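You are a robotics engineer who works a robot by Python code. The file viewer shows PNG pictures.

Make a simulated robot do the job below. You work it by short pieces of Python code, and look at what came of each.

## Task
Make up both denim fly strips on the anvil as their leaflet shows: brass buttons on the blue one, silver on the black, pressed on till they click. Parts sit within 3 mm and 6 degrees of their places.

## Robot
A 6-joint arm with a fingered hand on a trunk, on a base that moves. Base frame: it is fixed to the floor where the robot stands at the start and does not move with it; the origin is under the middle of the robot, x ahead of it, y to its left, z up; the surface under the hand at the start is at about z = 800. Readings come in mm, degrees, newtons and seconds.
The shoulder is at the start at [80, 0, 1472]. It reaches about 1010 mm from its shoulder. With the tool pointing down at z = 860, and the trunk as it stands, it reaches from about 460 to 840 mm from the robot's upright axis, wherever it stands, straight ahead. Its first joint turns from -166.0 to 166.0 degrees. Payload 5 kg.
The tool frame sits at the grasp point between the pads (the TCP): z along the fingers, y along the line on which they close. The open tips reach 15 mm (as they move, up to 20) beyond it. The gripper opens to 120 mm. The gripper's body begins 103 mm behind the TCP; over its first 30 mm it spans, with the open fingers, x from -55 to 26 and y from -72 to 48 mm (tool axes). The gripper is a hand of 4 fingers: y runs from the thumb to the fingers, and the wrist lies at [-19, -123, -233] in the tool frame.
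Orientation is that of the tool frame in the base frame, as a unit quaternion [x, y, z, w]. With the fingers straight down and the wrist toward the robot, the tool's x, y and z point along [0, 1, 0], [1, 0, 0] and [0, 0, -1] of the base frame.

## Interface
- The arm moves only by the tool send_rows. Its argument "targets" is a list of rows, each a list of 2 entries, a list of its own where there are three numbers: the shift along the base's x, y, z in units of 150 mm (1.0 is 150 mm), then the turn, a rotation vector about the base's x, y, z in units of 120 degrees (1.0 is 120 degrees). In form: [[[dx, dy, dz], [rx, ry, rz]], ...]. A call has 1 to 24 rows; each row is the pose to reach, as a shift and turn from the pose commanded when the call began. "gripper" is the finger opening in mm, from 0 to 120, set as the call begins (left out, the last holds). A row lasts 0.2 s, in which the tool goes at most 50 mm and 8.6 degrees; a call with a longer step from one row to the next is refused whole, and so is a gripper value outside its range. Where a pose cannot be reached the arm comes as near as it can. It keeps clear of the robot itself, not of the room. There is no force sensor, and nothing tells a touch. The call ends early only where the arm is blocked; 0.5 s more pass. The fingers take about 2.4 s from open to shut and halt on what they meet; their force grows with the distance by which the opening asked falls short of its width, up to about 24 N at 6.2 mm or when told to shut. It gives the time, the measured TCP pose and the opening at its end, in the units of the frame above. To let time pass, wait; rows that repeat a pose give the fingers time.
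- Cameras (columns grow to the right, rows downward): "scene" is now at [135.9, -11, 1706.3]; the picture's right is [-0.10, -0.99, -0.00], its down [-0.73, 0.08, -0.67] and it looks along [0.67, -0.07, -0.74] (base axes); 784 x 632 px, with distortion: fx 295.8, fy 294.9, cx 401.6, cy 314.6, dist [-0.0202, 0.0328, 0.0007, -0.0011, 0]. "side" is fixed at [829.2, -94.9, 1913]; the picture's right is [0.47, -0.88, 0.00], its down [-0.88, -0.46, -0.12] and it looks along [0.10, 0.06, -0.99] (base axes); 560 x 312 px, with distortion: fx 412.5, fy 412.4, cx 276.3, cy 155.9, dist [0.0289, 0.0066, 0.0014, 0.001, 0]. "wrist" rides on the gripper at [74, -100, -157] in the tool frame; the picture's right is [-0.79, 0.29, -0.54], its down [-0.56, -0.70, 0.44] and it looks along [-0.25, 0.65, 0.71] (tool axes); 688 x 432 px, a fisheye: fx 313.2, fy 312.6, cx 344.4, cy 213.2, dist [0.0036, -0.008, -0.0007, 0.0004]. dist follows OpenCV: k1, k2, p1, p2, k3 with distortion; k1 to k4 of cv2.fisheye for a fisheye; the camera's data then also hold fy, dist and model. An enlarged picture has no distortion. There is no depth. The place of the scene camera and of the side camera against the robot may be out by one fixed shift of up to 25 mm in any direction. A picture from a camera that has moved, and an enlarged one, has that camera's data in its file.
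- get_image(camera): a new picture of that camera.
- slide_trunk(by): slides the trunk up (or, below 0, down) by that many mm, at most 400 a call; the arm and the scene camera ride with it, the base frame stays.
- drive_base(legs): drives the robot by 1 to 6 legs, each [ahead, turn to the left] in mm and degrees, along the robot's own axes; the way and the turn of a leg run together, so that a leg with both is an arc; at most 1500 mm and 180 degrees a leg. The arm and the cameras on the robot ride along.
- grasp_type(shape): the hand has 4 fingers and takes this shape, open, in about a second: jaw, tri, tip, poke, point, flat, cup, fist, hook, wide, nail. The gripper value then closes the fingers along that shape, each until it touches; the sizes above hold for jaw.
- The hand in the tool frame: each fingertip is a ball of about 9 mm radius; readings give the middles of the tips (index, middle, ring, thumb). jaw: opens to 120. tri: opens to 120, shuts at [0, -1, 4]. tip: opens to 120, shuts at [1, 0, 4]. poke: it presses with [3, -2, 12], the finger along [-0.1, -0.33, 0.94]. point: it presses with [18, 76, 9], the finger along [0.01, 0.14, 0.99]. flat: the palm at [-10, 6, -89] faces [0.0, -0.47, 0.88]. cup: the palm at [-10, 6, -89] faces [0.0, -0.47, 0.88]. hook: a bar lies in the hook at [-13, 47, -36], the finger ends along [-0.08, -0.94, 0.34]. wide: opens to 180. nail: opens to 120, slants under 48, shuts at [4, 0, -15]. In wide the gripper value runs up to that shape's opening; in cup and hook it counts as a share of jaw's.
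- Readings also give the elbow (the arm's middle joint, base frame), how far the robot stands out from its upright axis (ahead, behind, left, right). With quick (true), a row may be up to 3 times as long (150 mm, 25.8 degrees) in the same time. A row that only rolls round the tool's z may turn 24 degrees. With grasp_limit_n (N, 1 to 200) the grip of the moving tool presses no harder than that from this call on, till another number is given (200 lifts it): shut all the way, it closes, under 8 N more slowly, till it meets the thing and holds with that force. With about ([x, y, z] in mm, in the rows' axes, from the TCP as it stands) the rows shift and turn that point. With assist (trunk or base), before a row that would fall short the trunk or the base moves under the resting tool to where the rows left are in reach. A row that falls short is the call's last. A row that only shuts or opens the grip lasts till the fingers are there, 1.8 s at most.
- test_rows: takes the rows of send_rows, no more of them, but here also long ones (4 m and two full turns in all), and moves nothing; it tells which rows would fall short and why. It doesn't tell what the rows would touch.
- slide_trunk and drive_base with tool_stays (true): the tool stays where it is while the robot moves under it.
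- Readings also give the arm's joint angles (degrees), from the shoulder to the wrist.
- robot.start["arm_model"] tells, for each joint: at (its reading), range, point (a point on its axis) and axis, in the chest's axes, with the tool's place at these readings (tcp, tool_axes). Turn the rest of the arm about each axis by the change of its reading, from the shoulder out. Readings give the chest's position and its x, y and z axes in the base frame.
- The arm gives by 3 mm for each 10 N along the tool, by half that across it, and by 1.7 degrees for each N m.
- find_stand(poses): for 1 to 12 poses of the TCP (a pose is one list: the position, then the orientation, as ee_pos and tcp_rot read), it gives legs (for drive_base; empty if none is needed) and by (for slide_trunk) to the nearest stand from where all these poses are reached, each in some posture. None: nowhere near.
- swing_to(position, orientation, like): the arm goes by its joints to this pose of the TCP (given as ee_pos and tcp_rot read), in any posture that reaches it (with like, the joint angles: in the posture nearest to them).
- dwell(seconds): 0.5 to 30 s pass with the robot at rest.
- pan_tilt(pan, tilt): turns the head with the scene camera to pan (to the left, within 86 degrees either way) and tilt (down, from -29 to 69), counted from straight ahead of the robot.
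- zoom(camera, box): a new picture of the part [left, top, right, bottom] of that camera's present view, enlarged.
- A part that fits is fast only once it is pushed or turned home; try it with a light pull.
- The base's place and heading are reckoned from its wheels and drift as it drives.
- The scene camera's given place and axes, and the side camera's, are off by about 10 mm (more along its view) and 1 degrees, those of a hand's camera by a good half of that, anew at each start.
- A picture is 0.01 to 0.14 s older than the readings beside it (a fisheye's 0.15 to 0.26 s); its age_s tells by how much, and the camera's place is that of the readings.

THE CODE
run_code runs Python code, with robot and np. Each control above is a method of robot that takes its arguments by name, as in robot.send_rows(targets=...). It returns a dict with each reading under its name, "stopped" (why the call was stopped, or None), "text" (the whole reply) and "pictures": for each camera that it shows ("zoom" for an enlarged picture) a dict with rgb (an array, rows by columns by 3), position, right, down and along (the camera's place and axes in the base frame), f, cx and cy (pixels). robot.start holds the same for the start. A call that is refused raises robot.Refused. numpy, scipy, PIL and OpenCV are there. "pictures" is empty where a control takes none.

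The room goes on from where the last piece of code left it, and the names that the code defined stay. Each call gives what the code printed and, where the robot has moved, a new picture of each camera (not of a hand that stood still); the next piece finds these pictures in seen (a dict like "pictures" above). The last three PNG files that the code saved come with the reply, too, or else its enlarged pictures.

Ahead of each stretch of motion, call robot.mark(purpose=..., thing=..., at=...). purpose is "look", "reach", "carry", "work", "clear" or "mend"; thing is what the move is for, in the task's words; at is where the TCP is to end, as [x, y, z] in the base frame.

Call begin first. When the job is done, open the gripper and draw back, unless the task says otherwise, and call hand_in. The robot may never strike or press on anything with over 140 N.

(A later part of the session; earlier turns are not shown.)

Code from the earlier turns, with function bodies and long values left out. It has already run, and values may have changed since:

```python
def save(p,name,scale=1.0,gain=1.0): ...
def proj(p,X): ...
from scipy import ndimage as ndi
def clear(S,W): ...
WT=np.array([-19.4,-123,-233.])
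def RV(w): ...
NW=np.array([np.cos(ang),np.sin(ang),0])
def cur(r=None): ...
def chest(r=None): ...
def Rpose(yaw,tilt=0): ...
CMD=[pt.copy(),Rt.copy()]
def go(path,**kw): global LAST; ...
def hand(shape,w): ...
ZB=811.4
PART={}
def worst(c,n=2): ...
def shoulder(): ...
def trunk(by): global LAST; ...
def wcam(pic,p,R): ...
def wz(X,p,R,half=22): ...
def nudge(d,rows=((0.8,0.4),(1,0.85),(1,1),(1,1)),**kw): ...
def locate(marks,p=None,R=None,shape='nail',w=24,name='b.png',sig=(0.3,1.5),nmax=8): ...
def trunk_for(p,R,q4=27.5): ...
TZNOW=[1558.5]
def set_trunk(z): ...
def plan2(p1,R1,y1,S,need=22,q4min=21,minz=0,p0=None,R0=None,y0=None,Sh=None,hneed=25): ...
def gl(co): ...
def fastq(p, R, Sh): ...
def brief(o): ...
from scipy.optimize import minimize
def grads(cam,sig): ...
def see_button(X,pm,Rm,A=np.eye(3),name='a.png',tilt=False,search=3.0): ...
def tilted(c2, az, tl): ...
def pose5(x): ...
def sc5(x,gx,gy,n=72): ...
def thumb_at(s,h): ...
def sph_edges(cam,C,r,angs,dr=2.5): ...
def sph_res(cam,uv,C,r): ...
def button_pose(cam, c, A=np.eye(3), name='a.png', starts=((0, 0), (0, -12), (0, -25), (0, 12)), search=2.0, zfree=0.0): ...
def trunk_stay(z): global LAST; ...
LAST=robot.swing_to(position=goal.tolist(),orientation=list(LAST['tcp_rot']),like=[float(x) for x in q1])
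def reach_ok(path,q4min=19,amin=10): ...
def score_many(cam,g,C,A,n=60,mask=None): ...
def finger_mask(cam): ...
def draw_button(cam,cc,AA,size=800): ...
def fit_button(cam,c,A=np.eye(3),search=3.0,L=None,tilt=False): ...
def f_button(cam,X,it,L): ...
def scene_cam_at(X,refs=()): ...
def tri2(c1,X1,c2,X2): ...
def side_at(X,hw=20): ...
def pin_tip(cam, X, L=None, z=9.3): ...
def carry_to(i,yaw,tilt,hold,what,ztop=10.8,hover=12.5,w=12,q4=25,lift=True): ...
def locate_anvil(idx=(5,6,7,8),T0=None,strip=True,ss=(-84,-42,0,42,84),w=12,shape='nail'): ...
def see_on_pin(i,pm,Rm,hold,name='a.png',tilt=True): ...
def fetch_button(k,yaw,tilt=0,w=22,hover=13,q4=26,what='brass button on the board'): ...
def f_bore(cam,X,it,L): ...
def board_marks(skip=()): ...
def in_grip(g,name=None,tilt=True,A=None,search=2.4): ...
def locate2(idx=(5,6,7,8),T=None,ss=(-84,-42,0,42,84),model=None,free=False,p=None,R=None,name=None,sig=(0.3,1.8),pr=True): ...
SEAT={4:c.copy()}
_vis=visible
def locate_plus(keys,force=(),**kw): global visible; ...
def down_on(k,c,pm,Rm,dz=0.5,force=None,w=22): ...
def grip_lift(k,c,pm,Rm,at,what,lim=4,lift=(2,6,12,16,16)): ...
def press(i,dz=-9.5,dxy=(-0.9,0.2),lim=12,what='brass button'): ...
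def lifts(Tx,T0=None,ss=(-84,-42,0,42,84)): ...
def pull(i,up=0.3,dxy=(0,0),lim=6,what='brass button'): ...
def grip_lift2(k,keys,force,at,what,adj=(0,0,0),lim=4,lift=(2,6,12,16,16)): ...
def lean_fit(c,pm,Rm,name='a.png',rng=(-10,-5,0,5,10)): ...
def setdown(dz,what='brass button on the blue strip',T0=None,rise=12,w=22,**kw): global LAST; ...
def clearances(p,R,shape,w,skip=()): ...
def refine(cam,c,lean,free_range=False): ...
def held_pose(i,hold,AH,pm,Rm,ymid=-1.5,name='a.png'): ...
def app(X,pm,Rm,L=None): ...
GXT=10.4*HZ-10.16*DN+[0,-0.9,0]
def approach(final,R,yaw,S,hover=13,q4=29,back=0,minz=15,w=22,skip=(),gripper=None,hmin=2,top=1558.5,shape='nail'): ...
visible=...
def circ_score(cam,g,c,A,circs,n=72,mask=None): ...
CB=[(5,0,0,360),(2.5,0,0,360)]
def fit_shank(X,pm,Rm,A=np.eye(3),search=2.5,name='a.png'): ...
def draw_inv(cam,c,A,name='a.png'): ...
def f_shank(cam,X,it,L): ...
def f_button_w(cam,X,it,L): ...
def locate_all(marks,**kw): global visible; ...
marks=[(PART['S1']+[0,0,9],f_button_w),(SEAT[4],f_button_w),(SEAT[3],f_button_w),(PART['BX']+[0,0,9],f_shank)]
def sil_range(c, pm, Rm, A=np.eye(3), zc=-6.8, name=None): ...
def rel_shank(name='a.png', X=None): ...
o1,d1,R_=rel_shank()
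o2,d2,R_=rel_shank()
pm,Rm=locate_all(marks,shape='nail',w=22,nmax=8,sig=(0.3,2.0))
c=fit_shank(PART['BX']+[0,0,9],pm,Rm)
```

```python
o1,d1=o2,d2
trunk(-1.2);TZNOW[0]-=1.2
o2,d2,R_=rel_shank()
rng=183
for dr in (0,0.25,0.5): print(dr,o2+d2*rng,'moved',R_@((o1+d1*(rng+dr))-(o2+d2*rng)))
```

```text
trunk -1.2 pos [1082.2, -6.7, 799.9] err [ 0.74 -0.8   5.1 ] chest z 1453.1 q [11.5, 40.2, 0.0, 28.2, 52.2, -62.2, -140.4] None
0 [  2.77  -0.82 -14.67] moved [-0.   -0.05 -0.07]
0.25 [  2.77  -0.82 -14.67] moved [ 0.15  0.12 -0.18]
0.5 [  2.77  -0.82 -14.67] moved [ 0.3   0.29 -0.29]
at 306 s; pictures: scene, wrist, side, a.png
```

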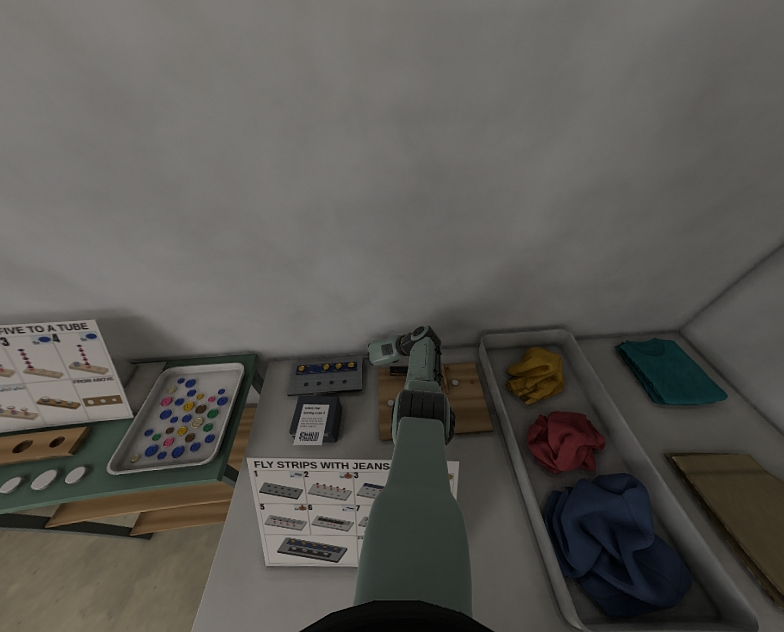

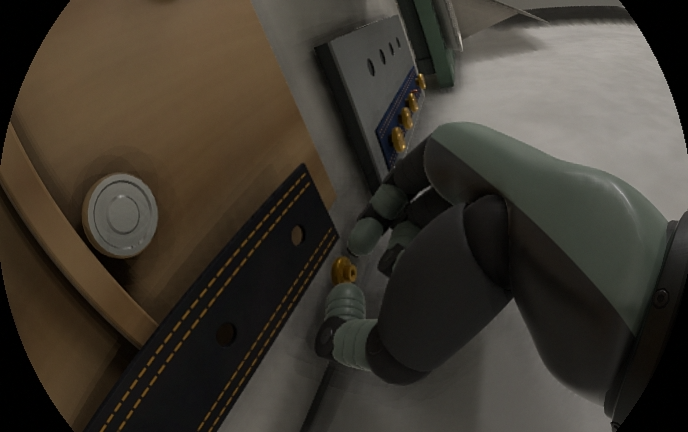

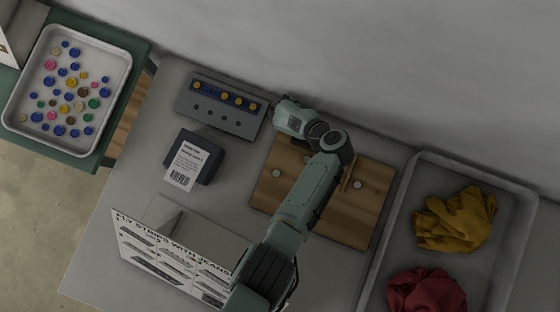

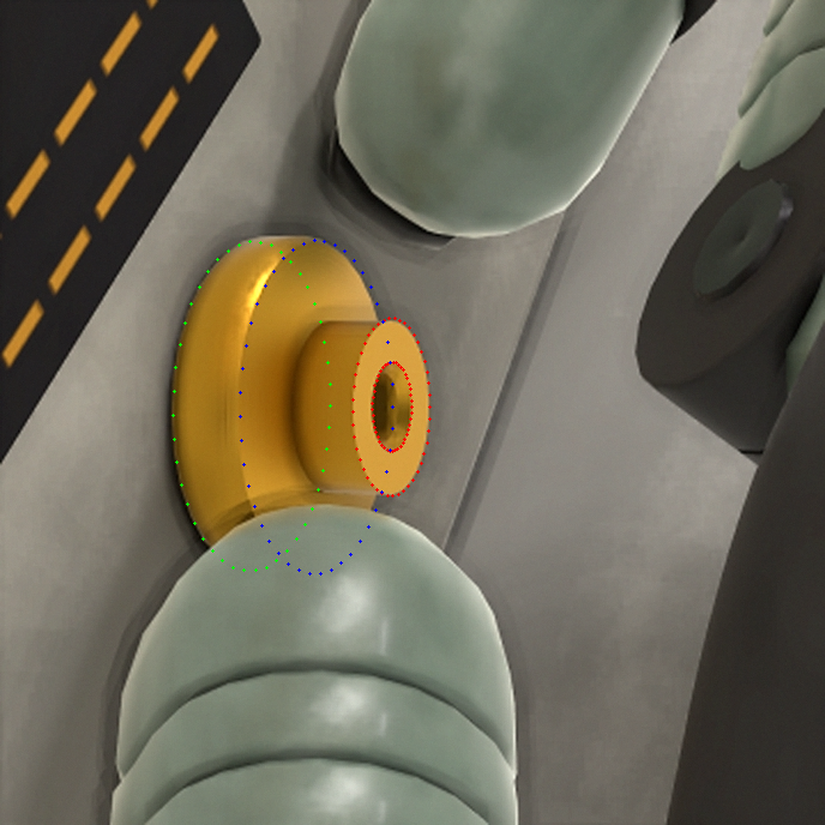

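```python
def fit_inv(g,AH,pm,Rm,name='a.png',search=2.0,lean=True):
    # shank-end pose of a held button; g, AH: guess in the tool frame
    c0=pm+Rm@g;A0=Rm@AH;cam=wcam(wz(c0-4*A0[:,2],pm,Rm,32),pm,Rm);o=cam['position'];d=(c0-o)/np.linalg.norm(c0-o);u=np.cross(d,[0,0,1.]);u/=np.linalg.norm(u);v=np.cross(u,d)
    ppm=cam['f']/np.linalg.norm(c0-o);G=grads(cam,max(0.14*ppm,1));vv=np.arange(-search,search+.01,0.25)
    P=lambda x:(c0+x[0]*u+x[1]*v,RV(x[2]*A0[:,0]+x[3]*A0[:,1])@A0)
    b=max((circ_score(cam,G,*P([i,j,0,0]),CB,36),i,j) for i in vv for j in vv);x0=np.array([*b[1:],0,0],float)
    f=minimize(lambda x:-circ_score(cam,G,*P(x),CB)+(0 if lean else 0.01*(x[2]**2+x[3]**2)),x0,method='Nelder-Mead',options=dict(initial_simplex=np.vstack([x0,x0+np.diag([.12,.12,3,3])]),xatol=0.01))
    c,A=P(f.x);draw_inv(cam,c,A,name);d=(c-o)/np.linalg.norm(c-o);t=(-1.4-((c-6.8*A[:,2]-pm)@Rm)[1])/(d@Rm)[1]
    print('score %.2f'%-f.fun,'shank end in tool',(c-pm)@Rm,'(centred:',(c+t*d-pm)@Rm,') axis in tool',A[:,2]@Rm,'world',A[:,2]);return (c-pm)@Rm,Rm.T@A
go([(CMD[0],CMD[1])]*2,gripper=0,grasp_limit_n=5)
pm,Rm=CMD[0]+[2.2,-2.2,6.3],CMD[1]
gX,AX_=fit_inv(np.array([2.8,-0.9,-14.7]),Rm.T,pm,Rm,name='b.png')
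go([(CMD[0]+[-0.1*z,0,z],CMD[1]) for z in (1.5,4,7,9,9)])
pm,Rm=CMD[0]+[2.2,-2.2,5],CMD[1]
gX,AX_=fit_inv(gX,AX_,pm,Rm)
```

```text
t 306.6 pos [1082.2   -6.5  800. ] err [ 0.74 -0.6   5.2 ] rot err [ 0.16  0.14 -0.29] width 12.6 stopped None chest z 1453.1 q [11.5, 40.2, 0.0, 28.2, 52.2, -62.1, -140.4]
  tips [4.7, 14.3, -14.7] [2.4, -18.4, -15.8]
score 0.72 shank end in tool [  3.17  -1.04 -14.42] (centred: [  3.52  -1.5  -15.11] ) axis in tool [-0.53 -0.02 -0.85] world [ 0.   -0.01  1.  ]
t 307.9 pos [1081.1   -7.4  807.9] err [ 0.54 -1.5   4.1 ] rot err [ 0.05  0.13 -0.32] width 10.1 stopped None chest z 1453.6 q [11.5, 37.8, 0.0, 34.6, 50.6, -64.6, -137.0]
  tips [4.6, 13.8, -13.8] [2.4, -18.4, -15.8]
score 0.70 shank end in tool [  3.3   -1.35 -14.15] (centred: [  3.05  -1.01 -13.63] ) axis in tool [-0.46  0.06 -0.88] world [-0.09  0.04  1.  ]
at 308 s; pictures: scene, wrist, side, b.png, a.png
```

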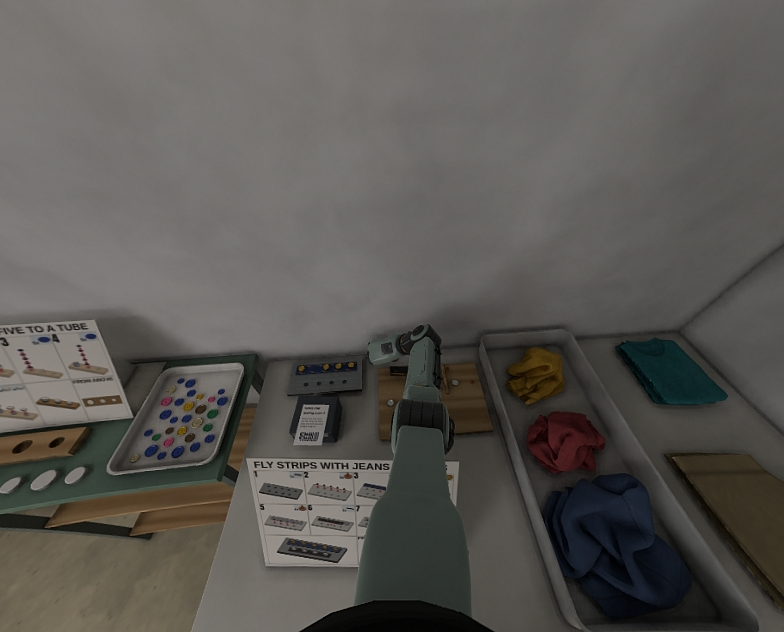

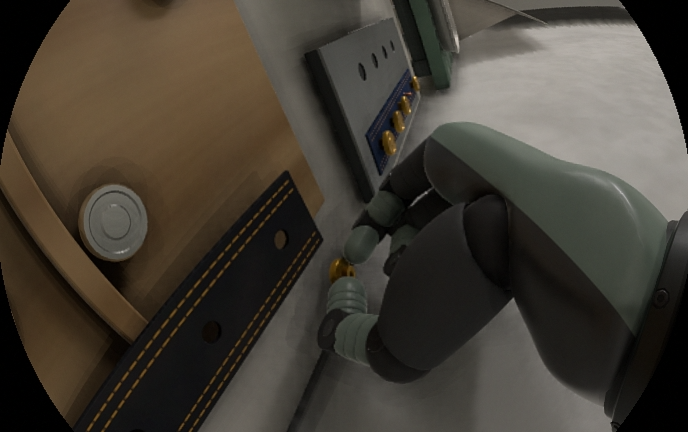

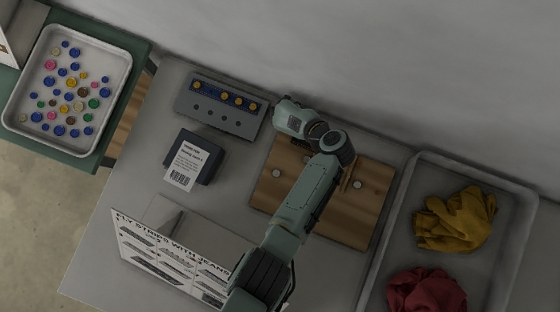

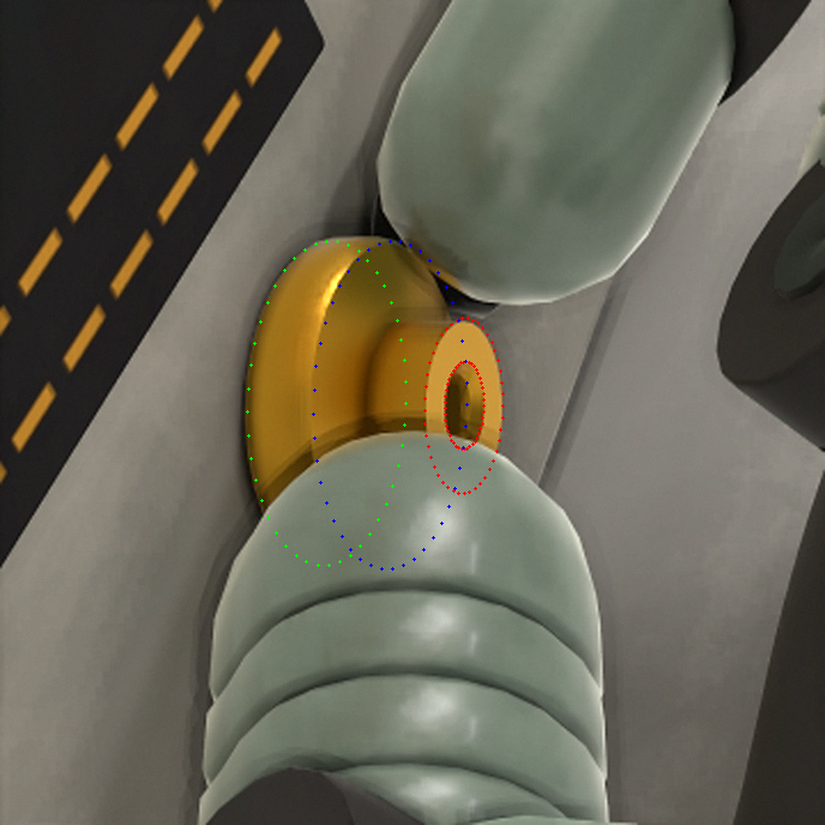

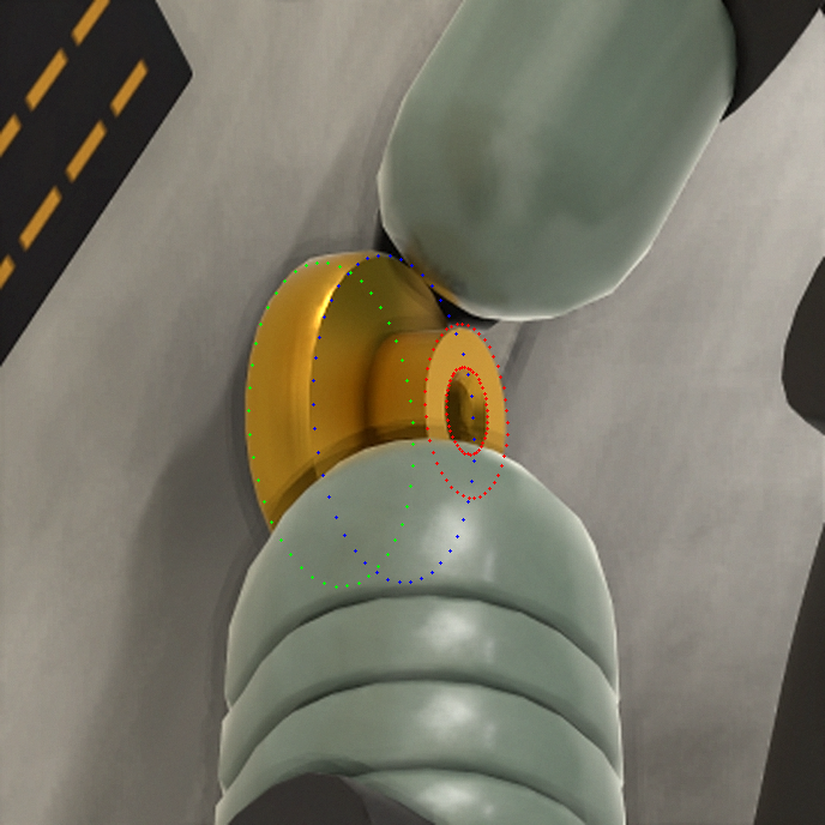

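```python
go([(CMD[0]+np.array([0,0,z])-0.5*z*NW,CMD[1]) for z in (1.5,4,7,8,8)])
pm,Rm=CMD[0]+[2.2,-2.2,5],CMD[1]
gX,AX_=fit_inv(gX,AX_,pm,Rm)
```

```text
t 309.0 pos [1076.    -7.7  814. ] err [-0.59 -1.32  2.2 ] rot err [ 0.16  0.14 -0.29] width 10.1 stopped None chest z 1453.6 q [11.5, 35.8, 0.0, 39.5, 49.6, -66.5, -134.5]
  tips [4.6, 13.8, -13.8] [2.4, -18.4, -15.8]
score 0.69 shank end in tool [  3.29  -1.34 -14.16] (centred: [  2.91  -0.82 -13.39] ) axis in tool [-0.46  0.08 -0.88] world [-0.09  0.07  0.99]
at 309 s; pictures: scene, wrist, side, a.png
```

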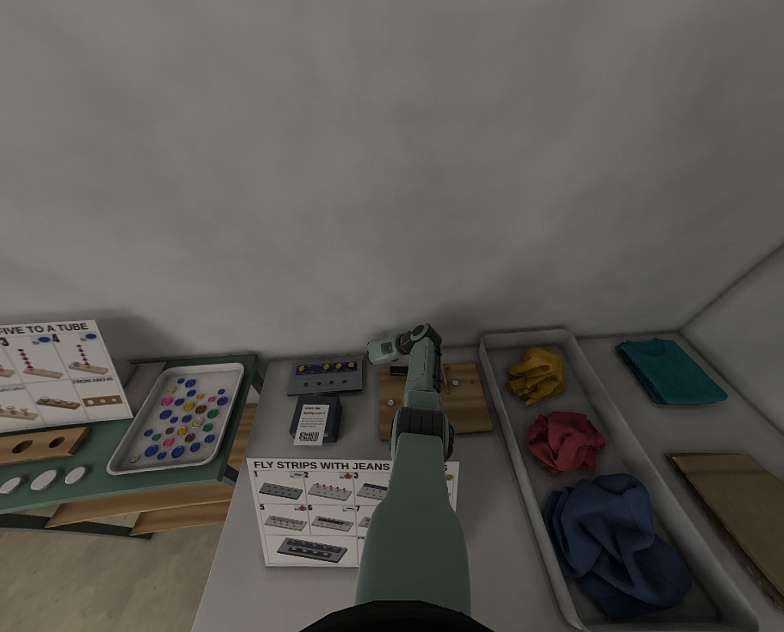

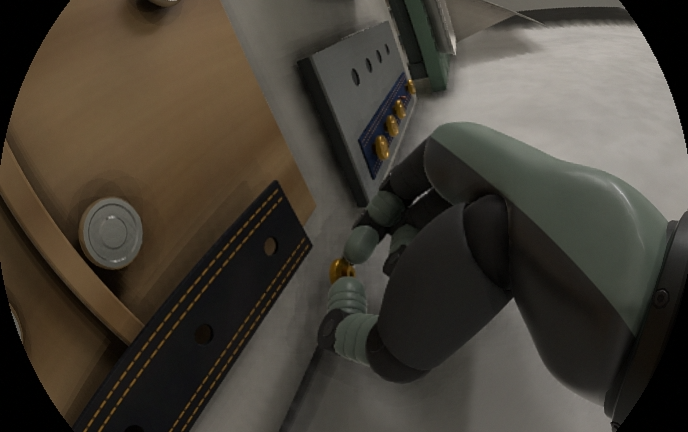

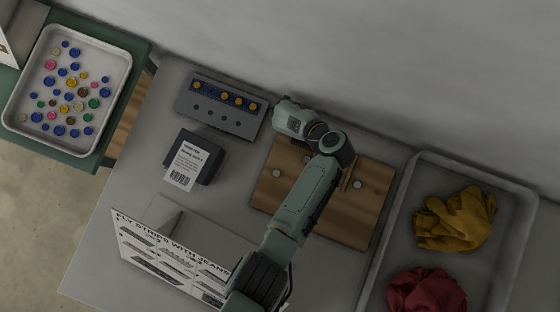

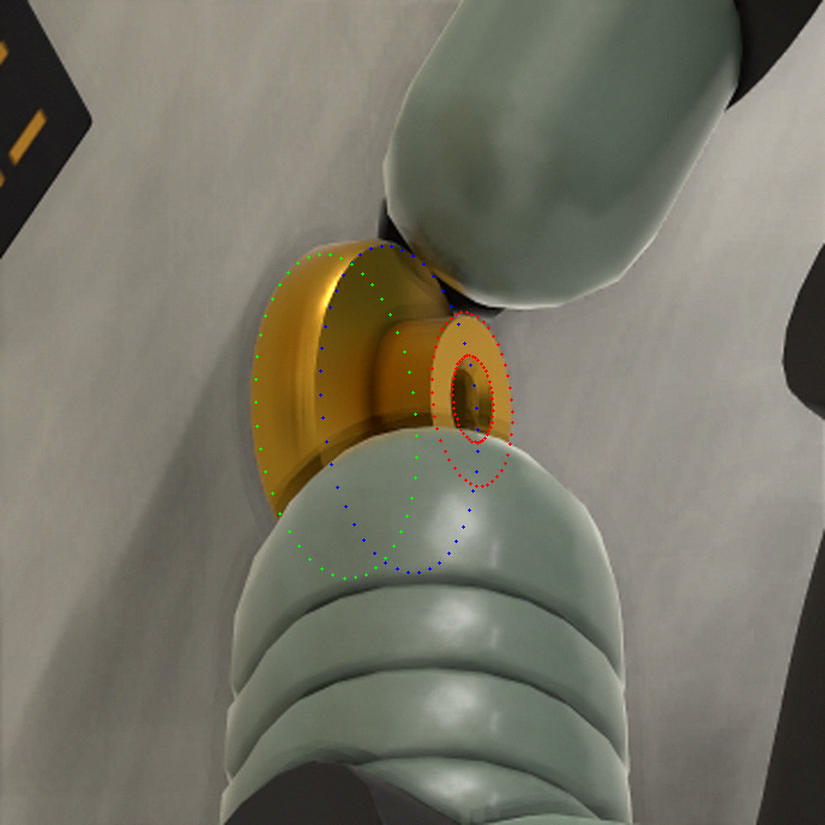

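```python
BX_old=PART.pop('BX');GF=np.array([6.1,-1.4,-7.5]);F=np.array([872.,-205,ZB+10.3])
for y in (5,10,15,20):
    R=Rpose(y,40);f=F-R@GF;zt=trunk_for(f,R,26);Sh=np.array([*shoulder()[:2],zt]);S_=hand('nail',20);P=S_[:,:3]@R.T+f
    print(y,worst(clearances(f,R,'nail',20),3),round(zt),clear(Sh,f+R@WT)[:2],clear(Sh,f+[0,0,8]+R@WT)[:2],'low',np.sort(P[:,2]-S_[:,3]-ZB)[:4].round(1),fastq(f,R,Sh))
R=Rpose(12,40);final=F-R@GF
S=np.vstack([hand('nail',11),[[*GF,10.5]]])
Sh=np.array([*shoulder()[:2],1558.5]);path=plan2(final+[0,0,9],R,12,S,minz=15,need=15,p0=CMD[0]+[0,0,1558.5-TZNOW[0]],Sh=Sh)
q=LAST['joint angles']
for p_,R_ in path: print(p_.round(),fastq(p_,R_,Sh).round(),worst(clearances(p_,R_,'nail',11),1))
```

```text
5 rib2 18 tub 28 T8 30 1558 (array(22.79), np.float64(39.494685288102744)) (array(22.38), np.float64(43.30778468778834)) low [4.5 4.5 4.9 5.4] (np.float64(39.494685288102744), np.float64(59.043899379554475), np.float64(-65.96638919575356), np.float64(-57.41486714142737))
10 rib2 18 tub 25 T8 27 1558 (array(29.44), np.float64(31.382593406466448)) (array(27.27), np.float64(36.38727611089593)) low [4.5 4.5 4.9 5.4] (np.float64(31.382593406466448), np.float64(58.594543650846106), np.float64(-67.61337400245432), np.float64(-62.7477975752603))
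15 rib2 15 tub 22 T8 25 1551 (array(36.13), np.float64(25.99999999999988)) (array(31.35), np.float64(32.23324505425739)) low [4.5 4.5 4.9 5.4] (np.float64(25.99999999999988), np.float64(57.23742661278701), np.float64(-69.93908352670984), np.float64(-66.24377185081055))
20 rib2 13 tub 20 T8 24 1536 (array(35.3), np.float64(25.99999999999988)) (array(29.95), np.float64(32.09582794051644)) low [4.5 4.5 4.9 5.4] (np.float64(25.99999999999988), np.float64(54.88863568974065), np.float64(-73.88280300734797), np.float64(-66.84172124288474))
plan (dx,dz,dyaw,pw) (20, 15, 0, 1) short by 0 arm 16 hand 26 q4 34 q6 72
Traceback (most recent call last):
  File "code225", line 10, in <module>
    for p_,R_ in path: print(p_.round(),fastq(p_,R_,Sh).round(),worst(clearances(p_,R_,'nail',11),1))
                                        ^^^^^^^^^^^^^^^^^^^^^
AttributeError: 'tuple' object has no attribute 'round'. Did you mean: 'count'?
at 309 s; pictures: none, as the robot has not moved
```

```python
for p_,R_ in path: print(p_.round(),np.round(fastq(p_,R_,Sh)),worst(clearances(p_,R_,'nail',11),1))
ch=chest();print(ch)
```

```text
[1073.  -12.  916.] [  41.   48.  -66. -130.] wall 17
[1065.  -24.  914.] [  44.   45.  -67. -121.] wall 19
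[1054.  -37.  910.] [  47.   42.  -67. -112.] wall 22
[1044.  -51.  905.] [  48.   39.  -68. -103.] wall 27
[1032.  -64.  901.] [ 49.  38. -69. -96.] wall 33
[1019.  -78.  895.] [ 49.  37. -70. -89.] wall 38
[1006.  -92.  889.] [ 49.  37. -71. -83.] wall 45
[ 992. -106.  883.] [ 48.  38. -71. -77.] wall 55
[ 977. -120.  875.] [ 48.  39. -72. -72.] black 60
[ 961. -134.  868.] [ 47.  41. -72. -68.] S1 55
[ 945. -148.  859.] [ 46.  44. -72. -65.] S2 47
[ 928. -163.  851.] [ 44.  46. -72. -62.] S2 40
[ 910. -177.  841.] [ 42.  50. -71. -61.] T8 33
[ 891. -191.  831.] [ 38.  53. -71. -61.] rib2 21
[ 878. -201.  824.] [ 35.  56. -70. -61.] rib2 22
[ 873. -205.  821.] [ 34.  57. -70. -62.] rib2 23
(array([ 332.3, -126.2, 1453.6]), array([[ 0.99, -0.14,  0.  ],
       [ 0.14,  0.99,  0.  ],
       [-0.  ,  0.  ,  1.  ]]))
at 309 s; pictures: none, as the robot has not moved
```

```python
R=Rpose(10,40);final=F-R@GF
robot.mark(purpose='mend',thing='turn the fallen brass button over on the board',at=final.tolist())
approach(final,R,10,S,hover=8,q4=29,w=11)
pm,Rm=locate(board_marks(),shape='nail',w=11,nmax=10);print(pm-CMD[0])
save(wz(pm+Rm@GF,pm,Rm,32),'a.png',1.2,1.6)
```

```text
plan (dx,dz,dyaw,pw) (0, 15, 20, 1) short by 0 arm 26 hand 26 q4 33 q6 79
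rows 18 arm 25 q4 33 (14, 'rib2', 19.4) hover arm (array(27.27), np.float64(36.38727611089593)) drop 0 final rib2 18 tub 25 T8 29
trunk 105.1 pos [1076.8, -7.8, 919.9] err [ 0.21 -1.42  3.  ] chest z 1559.5 q [11.6, 35.8, 0.0, 39.5, 49.6, -66.5, -134.6] None
(18, 25.5, [24, 35, 47, 58, 63, 69, 76, 84, 94, 105, 118, 133, 150, 169, 180, 187, 191, 191], 31)
t 314.7 pos [ 873.9 -205.3  823.9] err [ 0.55 -0.69  3.87] rot err [ 0.28 -0.19 -0.15] width 10.0 stopped None chest z 1559.5 q [44.7, 21.7, 0.0, 37.6, 57.7, -69.9, -59.4]
  tips [4.6, 13.8, -13.8] [2.4, -18.4, -15.8]
locate n 3 of 3 corr [-0.13  0.06  0.12 -0.8   0.2  -0.73] sd [0.64 0.35 0.67] rms 0.11
[-0.26 -0.49  3.14]
at 315 s; pictures: scene, wrist, side, a.png
```

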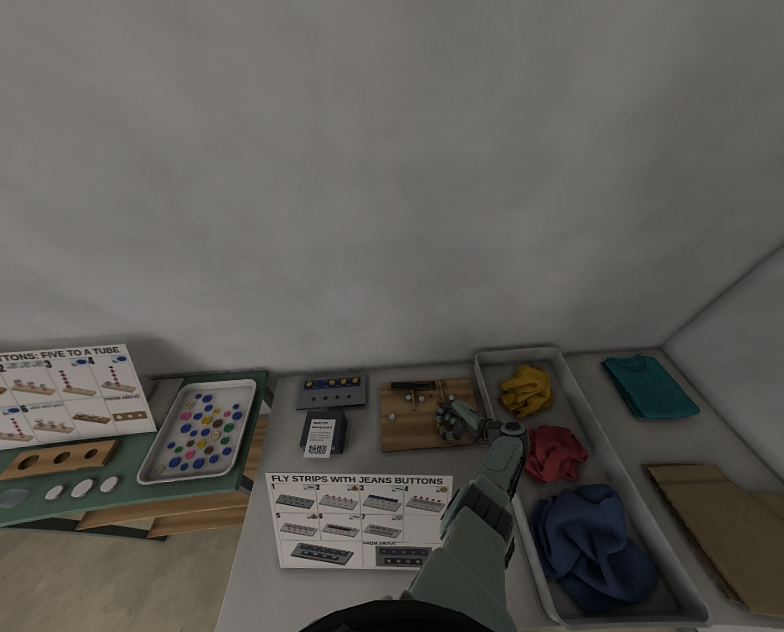

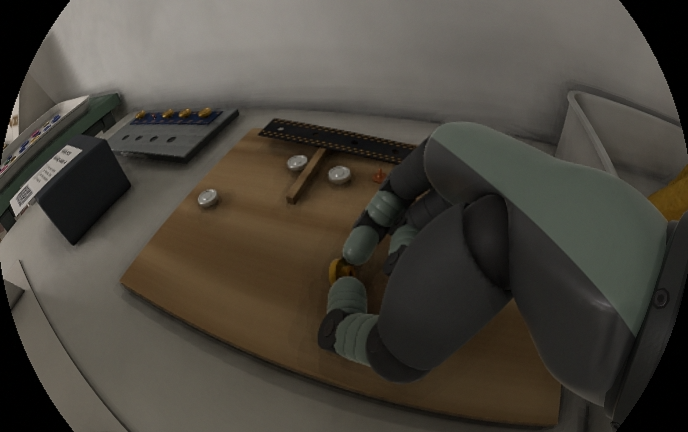

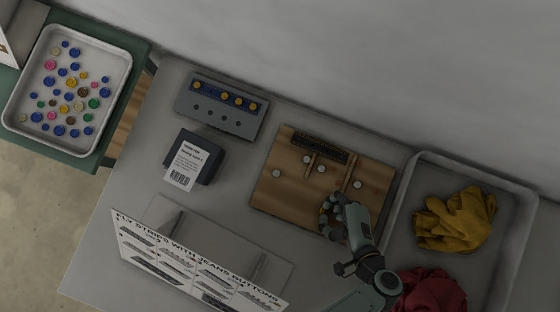

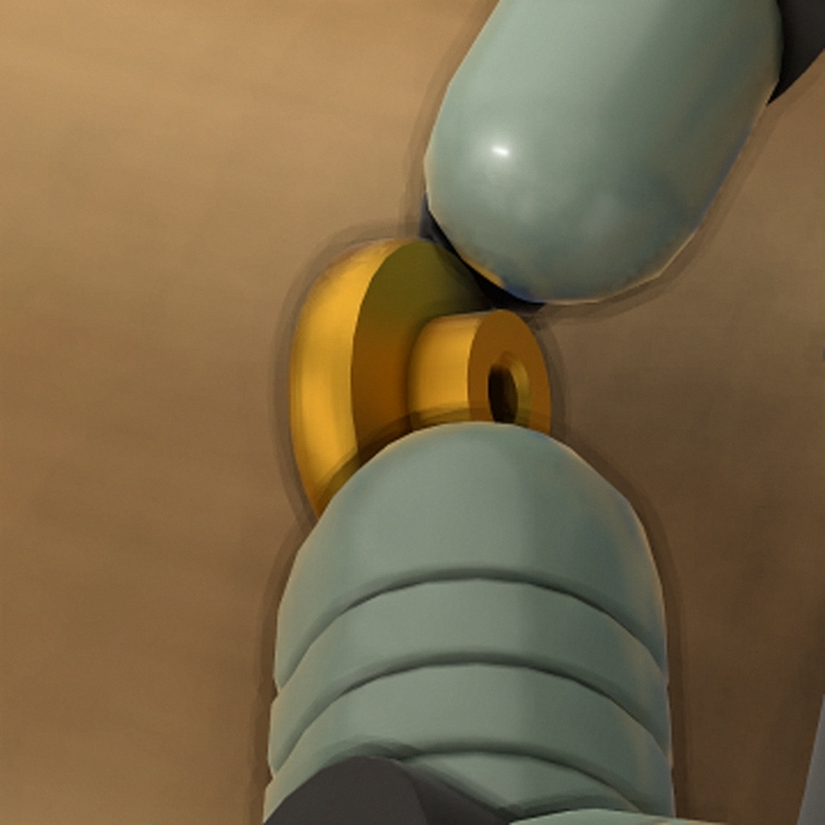

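```python
def lowest(g,AH,pm,Rm):
    c=pm+Rm@g;A=Rm@AH;th=np.radians(np.arange(0,360,5));P=np.vstack([c+np.c_[r*np.cos(th),r*np.sin(th),z+0*th]@A.T for r,z in ((10,-4.5),(10,-9),(5,0))])
    print('theta %.1f'%np.degrees(np.arccos(-A[2,2])),'lowest above board %.2f'%(P[:,2].min()-ZB),'cap centre',c-6.8*A[:,2]);return P[:,2].min()-ZB
gX,AX_=fit_inv(np.array([3.0,-0.9,-13.5]),AX_,pm,Rm);gap=lowest(gX,AX_,pm,Rm)
trunk(-round(gap-1.5,1));TZNOW[0]-=round(gap-1.5,1)
pm,Rm=locate(board_marks(),shape='nail',w=11,nmax=10);print(pm-CMD[0])
gX,AX_=fit_inv(gX,AX_,pm,Rm);gap=lowest(gX,AX_,pm,Rm)
```

```text
score 0.49 shank end in tool [  2.4   -0.33 -14.17] (centred: [  2.72  -0.76 -14.81] ) axis in tool [-0.46  0.09 -0.88] world [ 0.25 -0.89  0.38]
theta 112.3 lowest above board 11.49 cap centre [ 872.29 -206.3   832.97]
trunk -10.0 pos [873.8, -207.3, 813.2] err [ 0.45 -2.69  3.17] chest z 1548.7 q [44.8, 21.7, 0.0, 37.8, 57.6, -70.0, -59.3] None
locate n 4 of 4 corr [-0.1  -0.14  0.16 -1.1   2.02 -0.1 ] sd [0.6  0.36 0.61] rms 0.52
[-0.65 -0.67  3.07]
score 0.53 shank end in tool [  2.44  -0.26 -14.2 ] (centred: [  2.81  -0.75 -14.94] ) axis in tool [-0.45  0.1  -0.89] world [ 0.25 -0.89  0.38]
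theta 112.6 lowest above board 1.43 cap centre [ 871.95 -206.49  822.91]
at 315 s; pictures: scene, wrist, side, b.png, a.png
```

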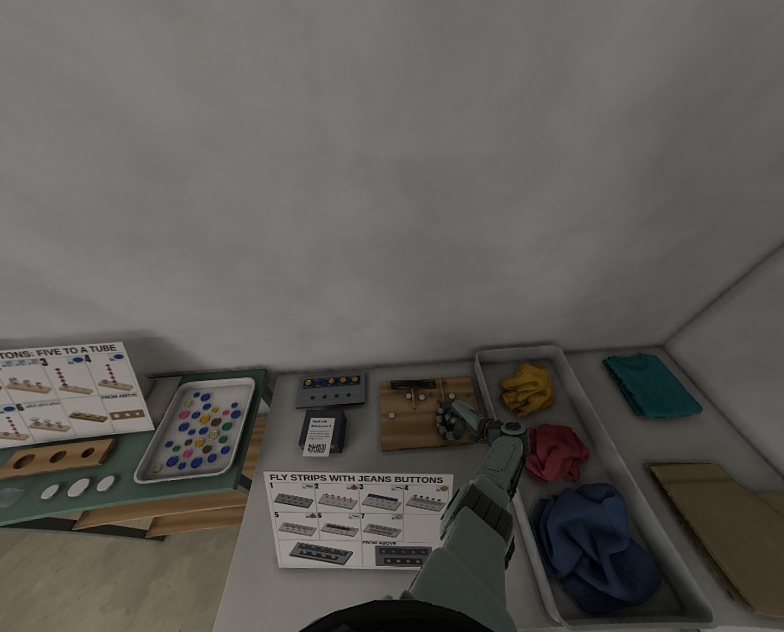

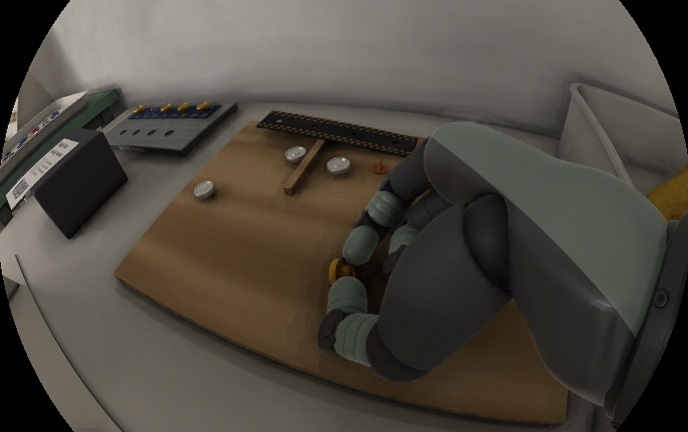

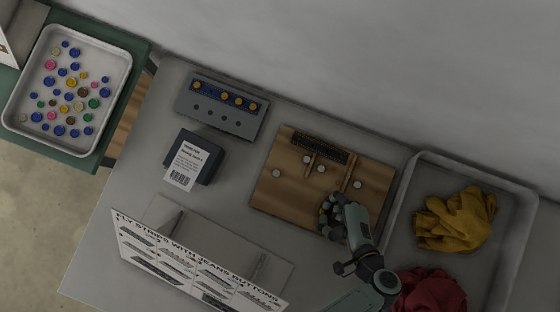

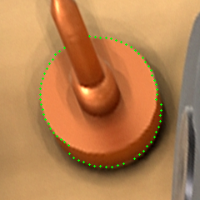

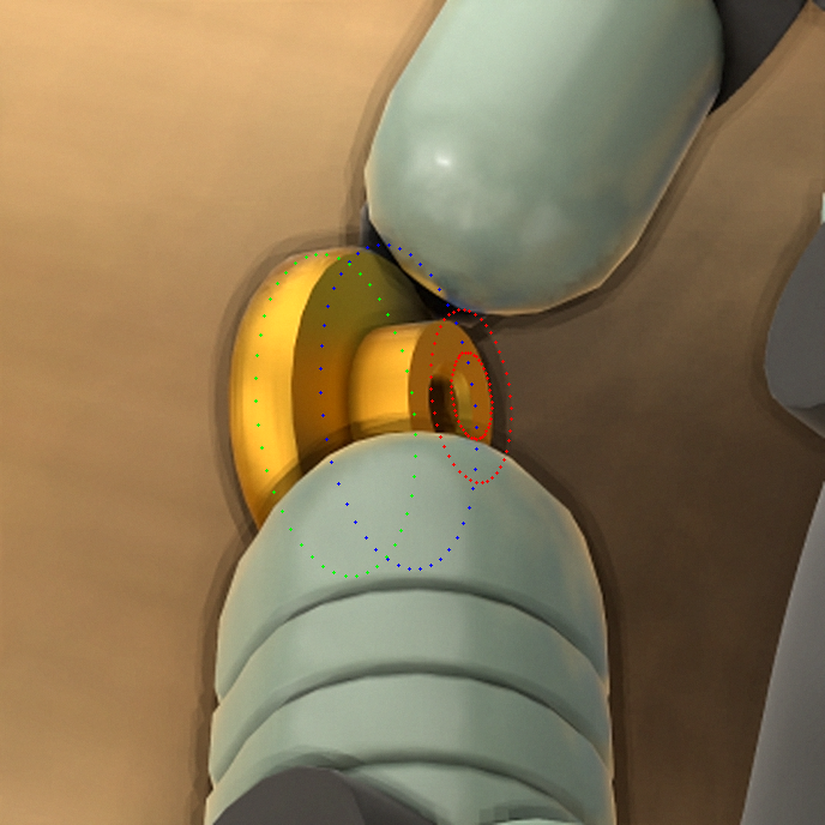

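```python
uD=np.array([np.cos(np.radians(-80)),np.sin(np.radians(-80)),0])
go([(CMD[0]+s*uD+[0,0,z],CMD[1]) for s,z in ((2,-1.3),(4.5,-2.4),(7,-2.9),(9,-3.1),(9.5,-3.1),(9.5,-3.1))])
pm,Rm=locate(board_marks(),shape='nail',w=11,nmax=10,name=None);print(pm-CMD[0])
save(wz(pm+Rm@GF,pm,Rm,32),'a.png',1.2,1.6)
```

```text
t 316.8 pos [ 875.2 -215.2  813.2] err [ 0.2  -1.23  6.27] rot err [ 0.    0.04 -0.14] width 10.1 stopped None chest z 1548.9 q [45.4, 24.0, 0.0, 33.7, 57.6, -69.4, -61.2]
  tips [5.0, 13.0, -15.1] [2.4, -18.4, -15.8]
locate n 4 of 4 corr [-0.17 -0.1   0.08 -0.45  0.89 -2.3 ] sd [0.61 0.32 0.7 ] rms 0.48
[-0.25 -0.35  3.96]
at 317 s; pictures: scene, wrist, side, a.png
```

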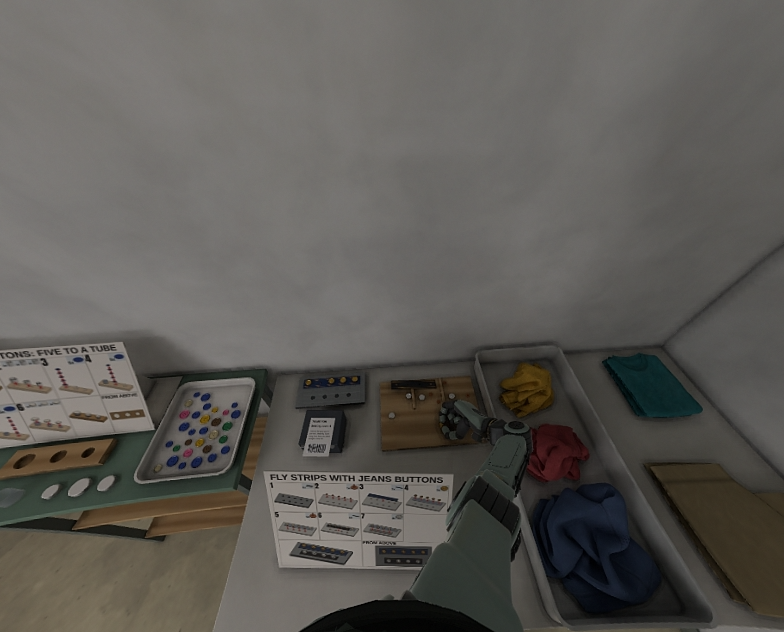

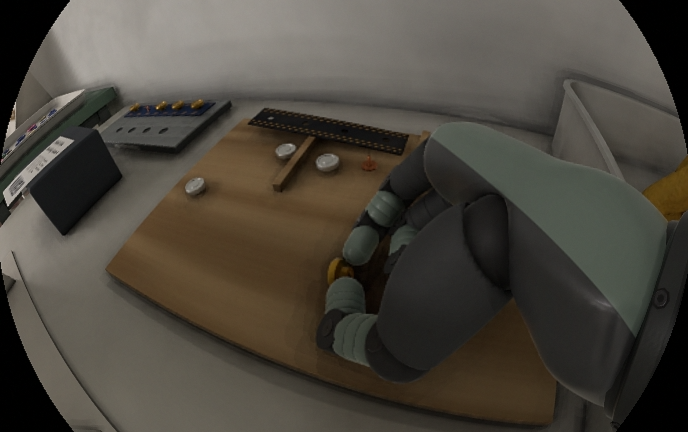

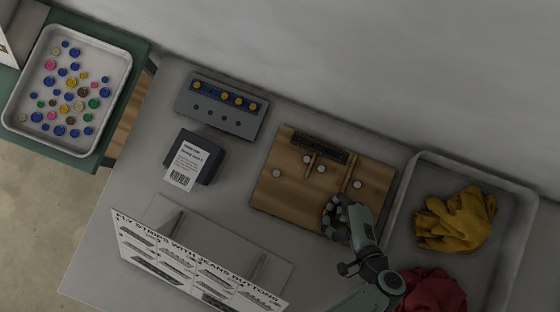

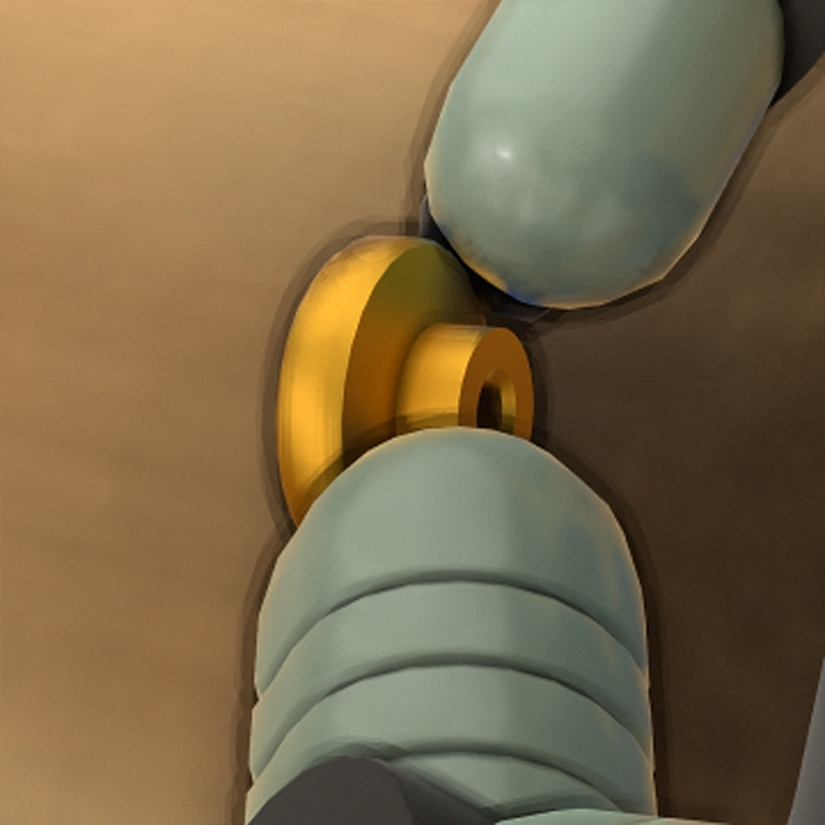

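```python
def fit_inv2(g,AH,pm,Rm,name='a.png',angs=(-20,-10,0,10,20),angs2=(-12,0,12),search=2.5):
    c0=pm+Rm@g;A0=Rm@AH;m0=c0-6.8*A0[:,2];cam=wcam(wz(m0,pm,Rm,32),pm,Rm);o=cam['position'];d=(m0-o)/np.linalg.norm(m0-o);u=np.cross(d,Rm[:,1]);u/=np.linalg.norm(u);v=np.cross(u,d)
    ppm=cam['f']/np.linalg.norm(m0-o);G=grads(cam,max(0.14*ppm,1));mask=finger_mask(cam);ay=Rm[:,1];ax=np.cross(ay,A0[:,2]);ax/=np.linalg.norm(ax)
    def P(x):
        A=RV(x[2]*ay)@RV(x[3]*ax)@A0;return m0+x[0]*u+x[1]*v+6.8*A[:,2],A
    def sc(x,n=48):
        c,A=P(x);tot=0
        for r,z,w,near in ((5,0,1,0),(2.5,0,0.6,0),(10,-5.0,1,1)):
            th=np.linspace(0,2*np.pi,n,endpoint=False);D=np.c_[np.cos(th),np.sin(th),0*th]@A.T;uv=proj(cam,c+z*A[:,2]+r*D)
            tv=np.roll(uv,-1,0)-np.roll(uv,1,0);nv=np.c_[tv[:,1],-tv[:,0]];nv/=np.linalg.norm(nv,axis=1,keepdims=True)+1e-9
            a=ndi.map_coordinates(G[0],[uv[:,1],uv[:,0]],order=1);b=ndi.map_coordinates(G[1],[uv[:,1],uv[:,0]],order=1);mk=ndi.map_coordinates(mask,[uv[:,1],uv[:,0]],order=0)
            tot+=w*(np.tanh(np.maximum(np.abs(a*nv[:,0]+b*nv[:,1])-3*np.abs(a*nv[:,1]-b*nv[:,0]),0)/0.04)*mk).mean()
        return tot/2.6
    vv=np.arange(-search,search+.01,0.4);st=sorted([max((sc([i,j,a,b],24),i,j,a,b) for i in vv for j in vv) for a in angs for b in angs2],reverse=True)[:5];out=[]
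    for s in st:
        x0=np.array(s[1:],float);f=minimize(lambda x:-sc(x,90),x0,method='Nelder-Mead',options=dict(initial_simplex=np.vstack([x0,x0+np.diag([.2,.2,4,4])]),xatol=0.02,fatol=1e-4));out.append((f.fun,*f.x))
    out.sort();c,A=P(out[0][1:]);draw_inv(cam,c,A,name)
    print('scores',np.round([-q[0] for q in out],2),'x',np.round(out[0][1:],1),'cap mid in tool',(c-6.8*A[:,2]-pm)@Rm,'axis in tool',A[:,2]@Rm,'world',A[:,2]);return (c-pm)@Rm,Rm.T@A
gX,AX_=fit_inv2(np.array([3.0,-0.9,-13.5]),AX_,pm,Rm);gap=lowest(gX,AX_,pm,Rm)
```

```text
scores [0.33 0.31 0.31 0.29 0.27] x [ 0.9 -0.  18.4 -9.7] cap mid in tool [ 5.25 -1.59 -7.83] axis in tool [-0.69  0.26 -0.68] world [ 0.42 -0.9   0.08]
theta 94.5 lowest above board -1.27 cap centre [ 873.34 -215.56  820.27]
at 317 s; pictures: a.png
```

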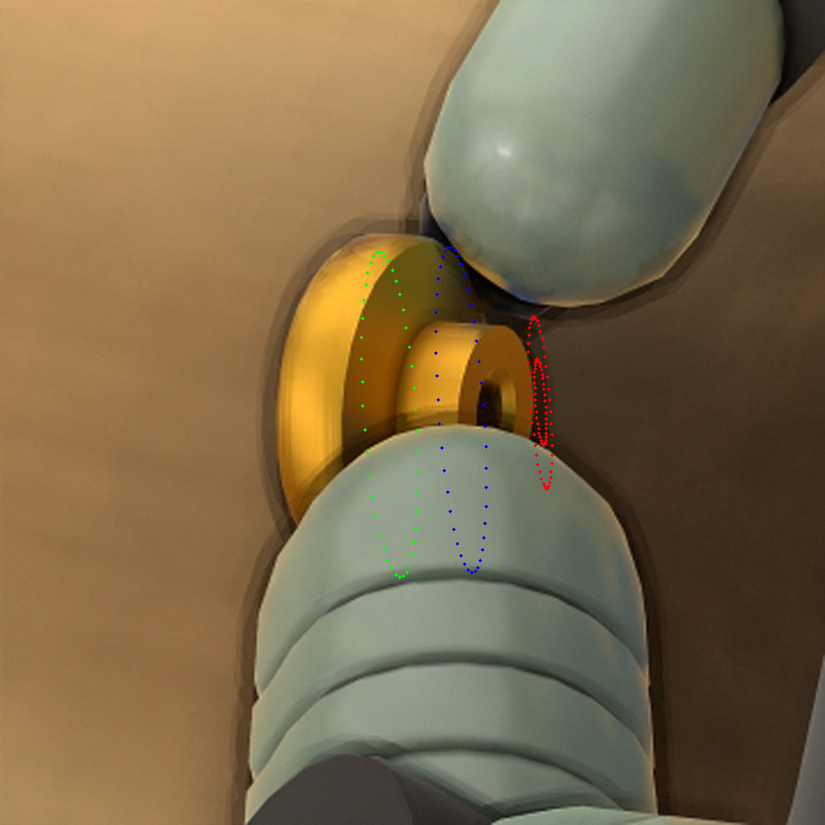

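```python
go([(CMD[0]+s*uD+[0,0,z],CMD[1]) for s,z in ((0.3,0),(2,-0.3),(4.5,-0.5),(6.5,-0.6),(7,-0.6),(7,-0.6))],gripper=0,grasp_limit_n=1.5)
pm,Rm=locate(board_marks(),shape='nail',w=11,nmax=10,name=None);print(pm-CMD[0])
save(wz(pm+Rm@GF,pm,Rm,32),'a.png',1.2,1.6)
```

```text
t 318.5 pos [ 876.9 -221.7  812. ] err [ 0.68 -0.84  5.67] rot err [-0.05 -0.2  -0.22] width 10.0 stopped None chest z 1549.0 q [46.0, 25.6, 0.0, 30.8, 57.9, -69.0, -62.7]
  tips [5.0, 13.0, -15.1] [2.4, -18.4, -15.8]
locate n 4 of 4 corr [-0.2  -0.06  0.14 -1.01 -0.09 -1.35] sd [0.69 0.32 0.72] rms 0.46
[-0.33 -0.93  4.32]
at 318 s; pictures: scene, wrist, side, a.png
```

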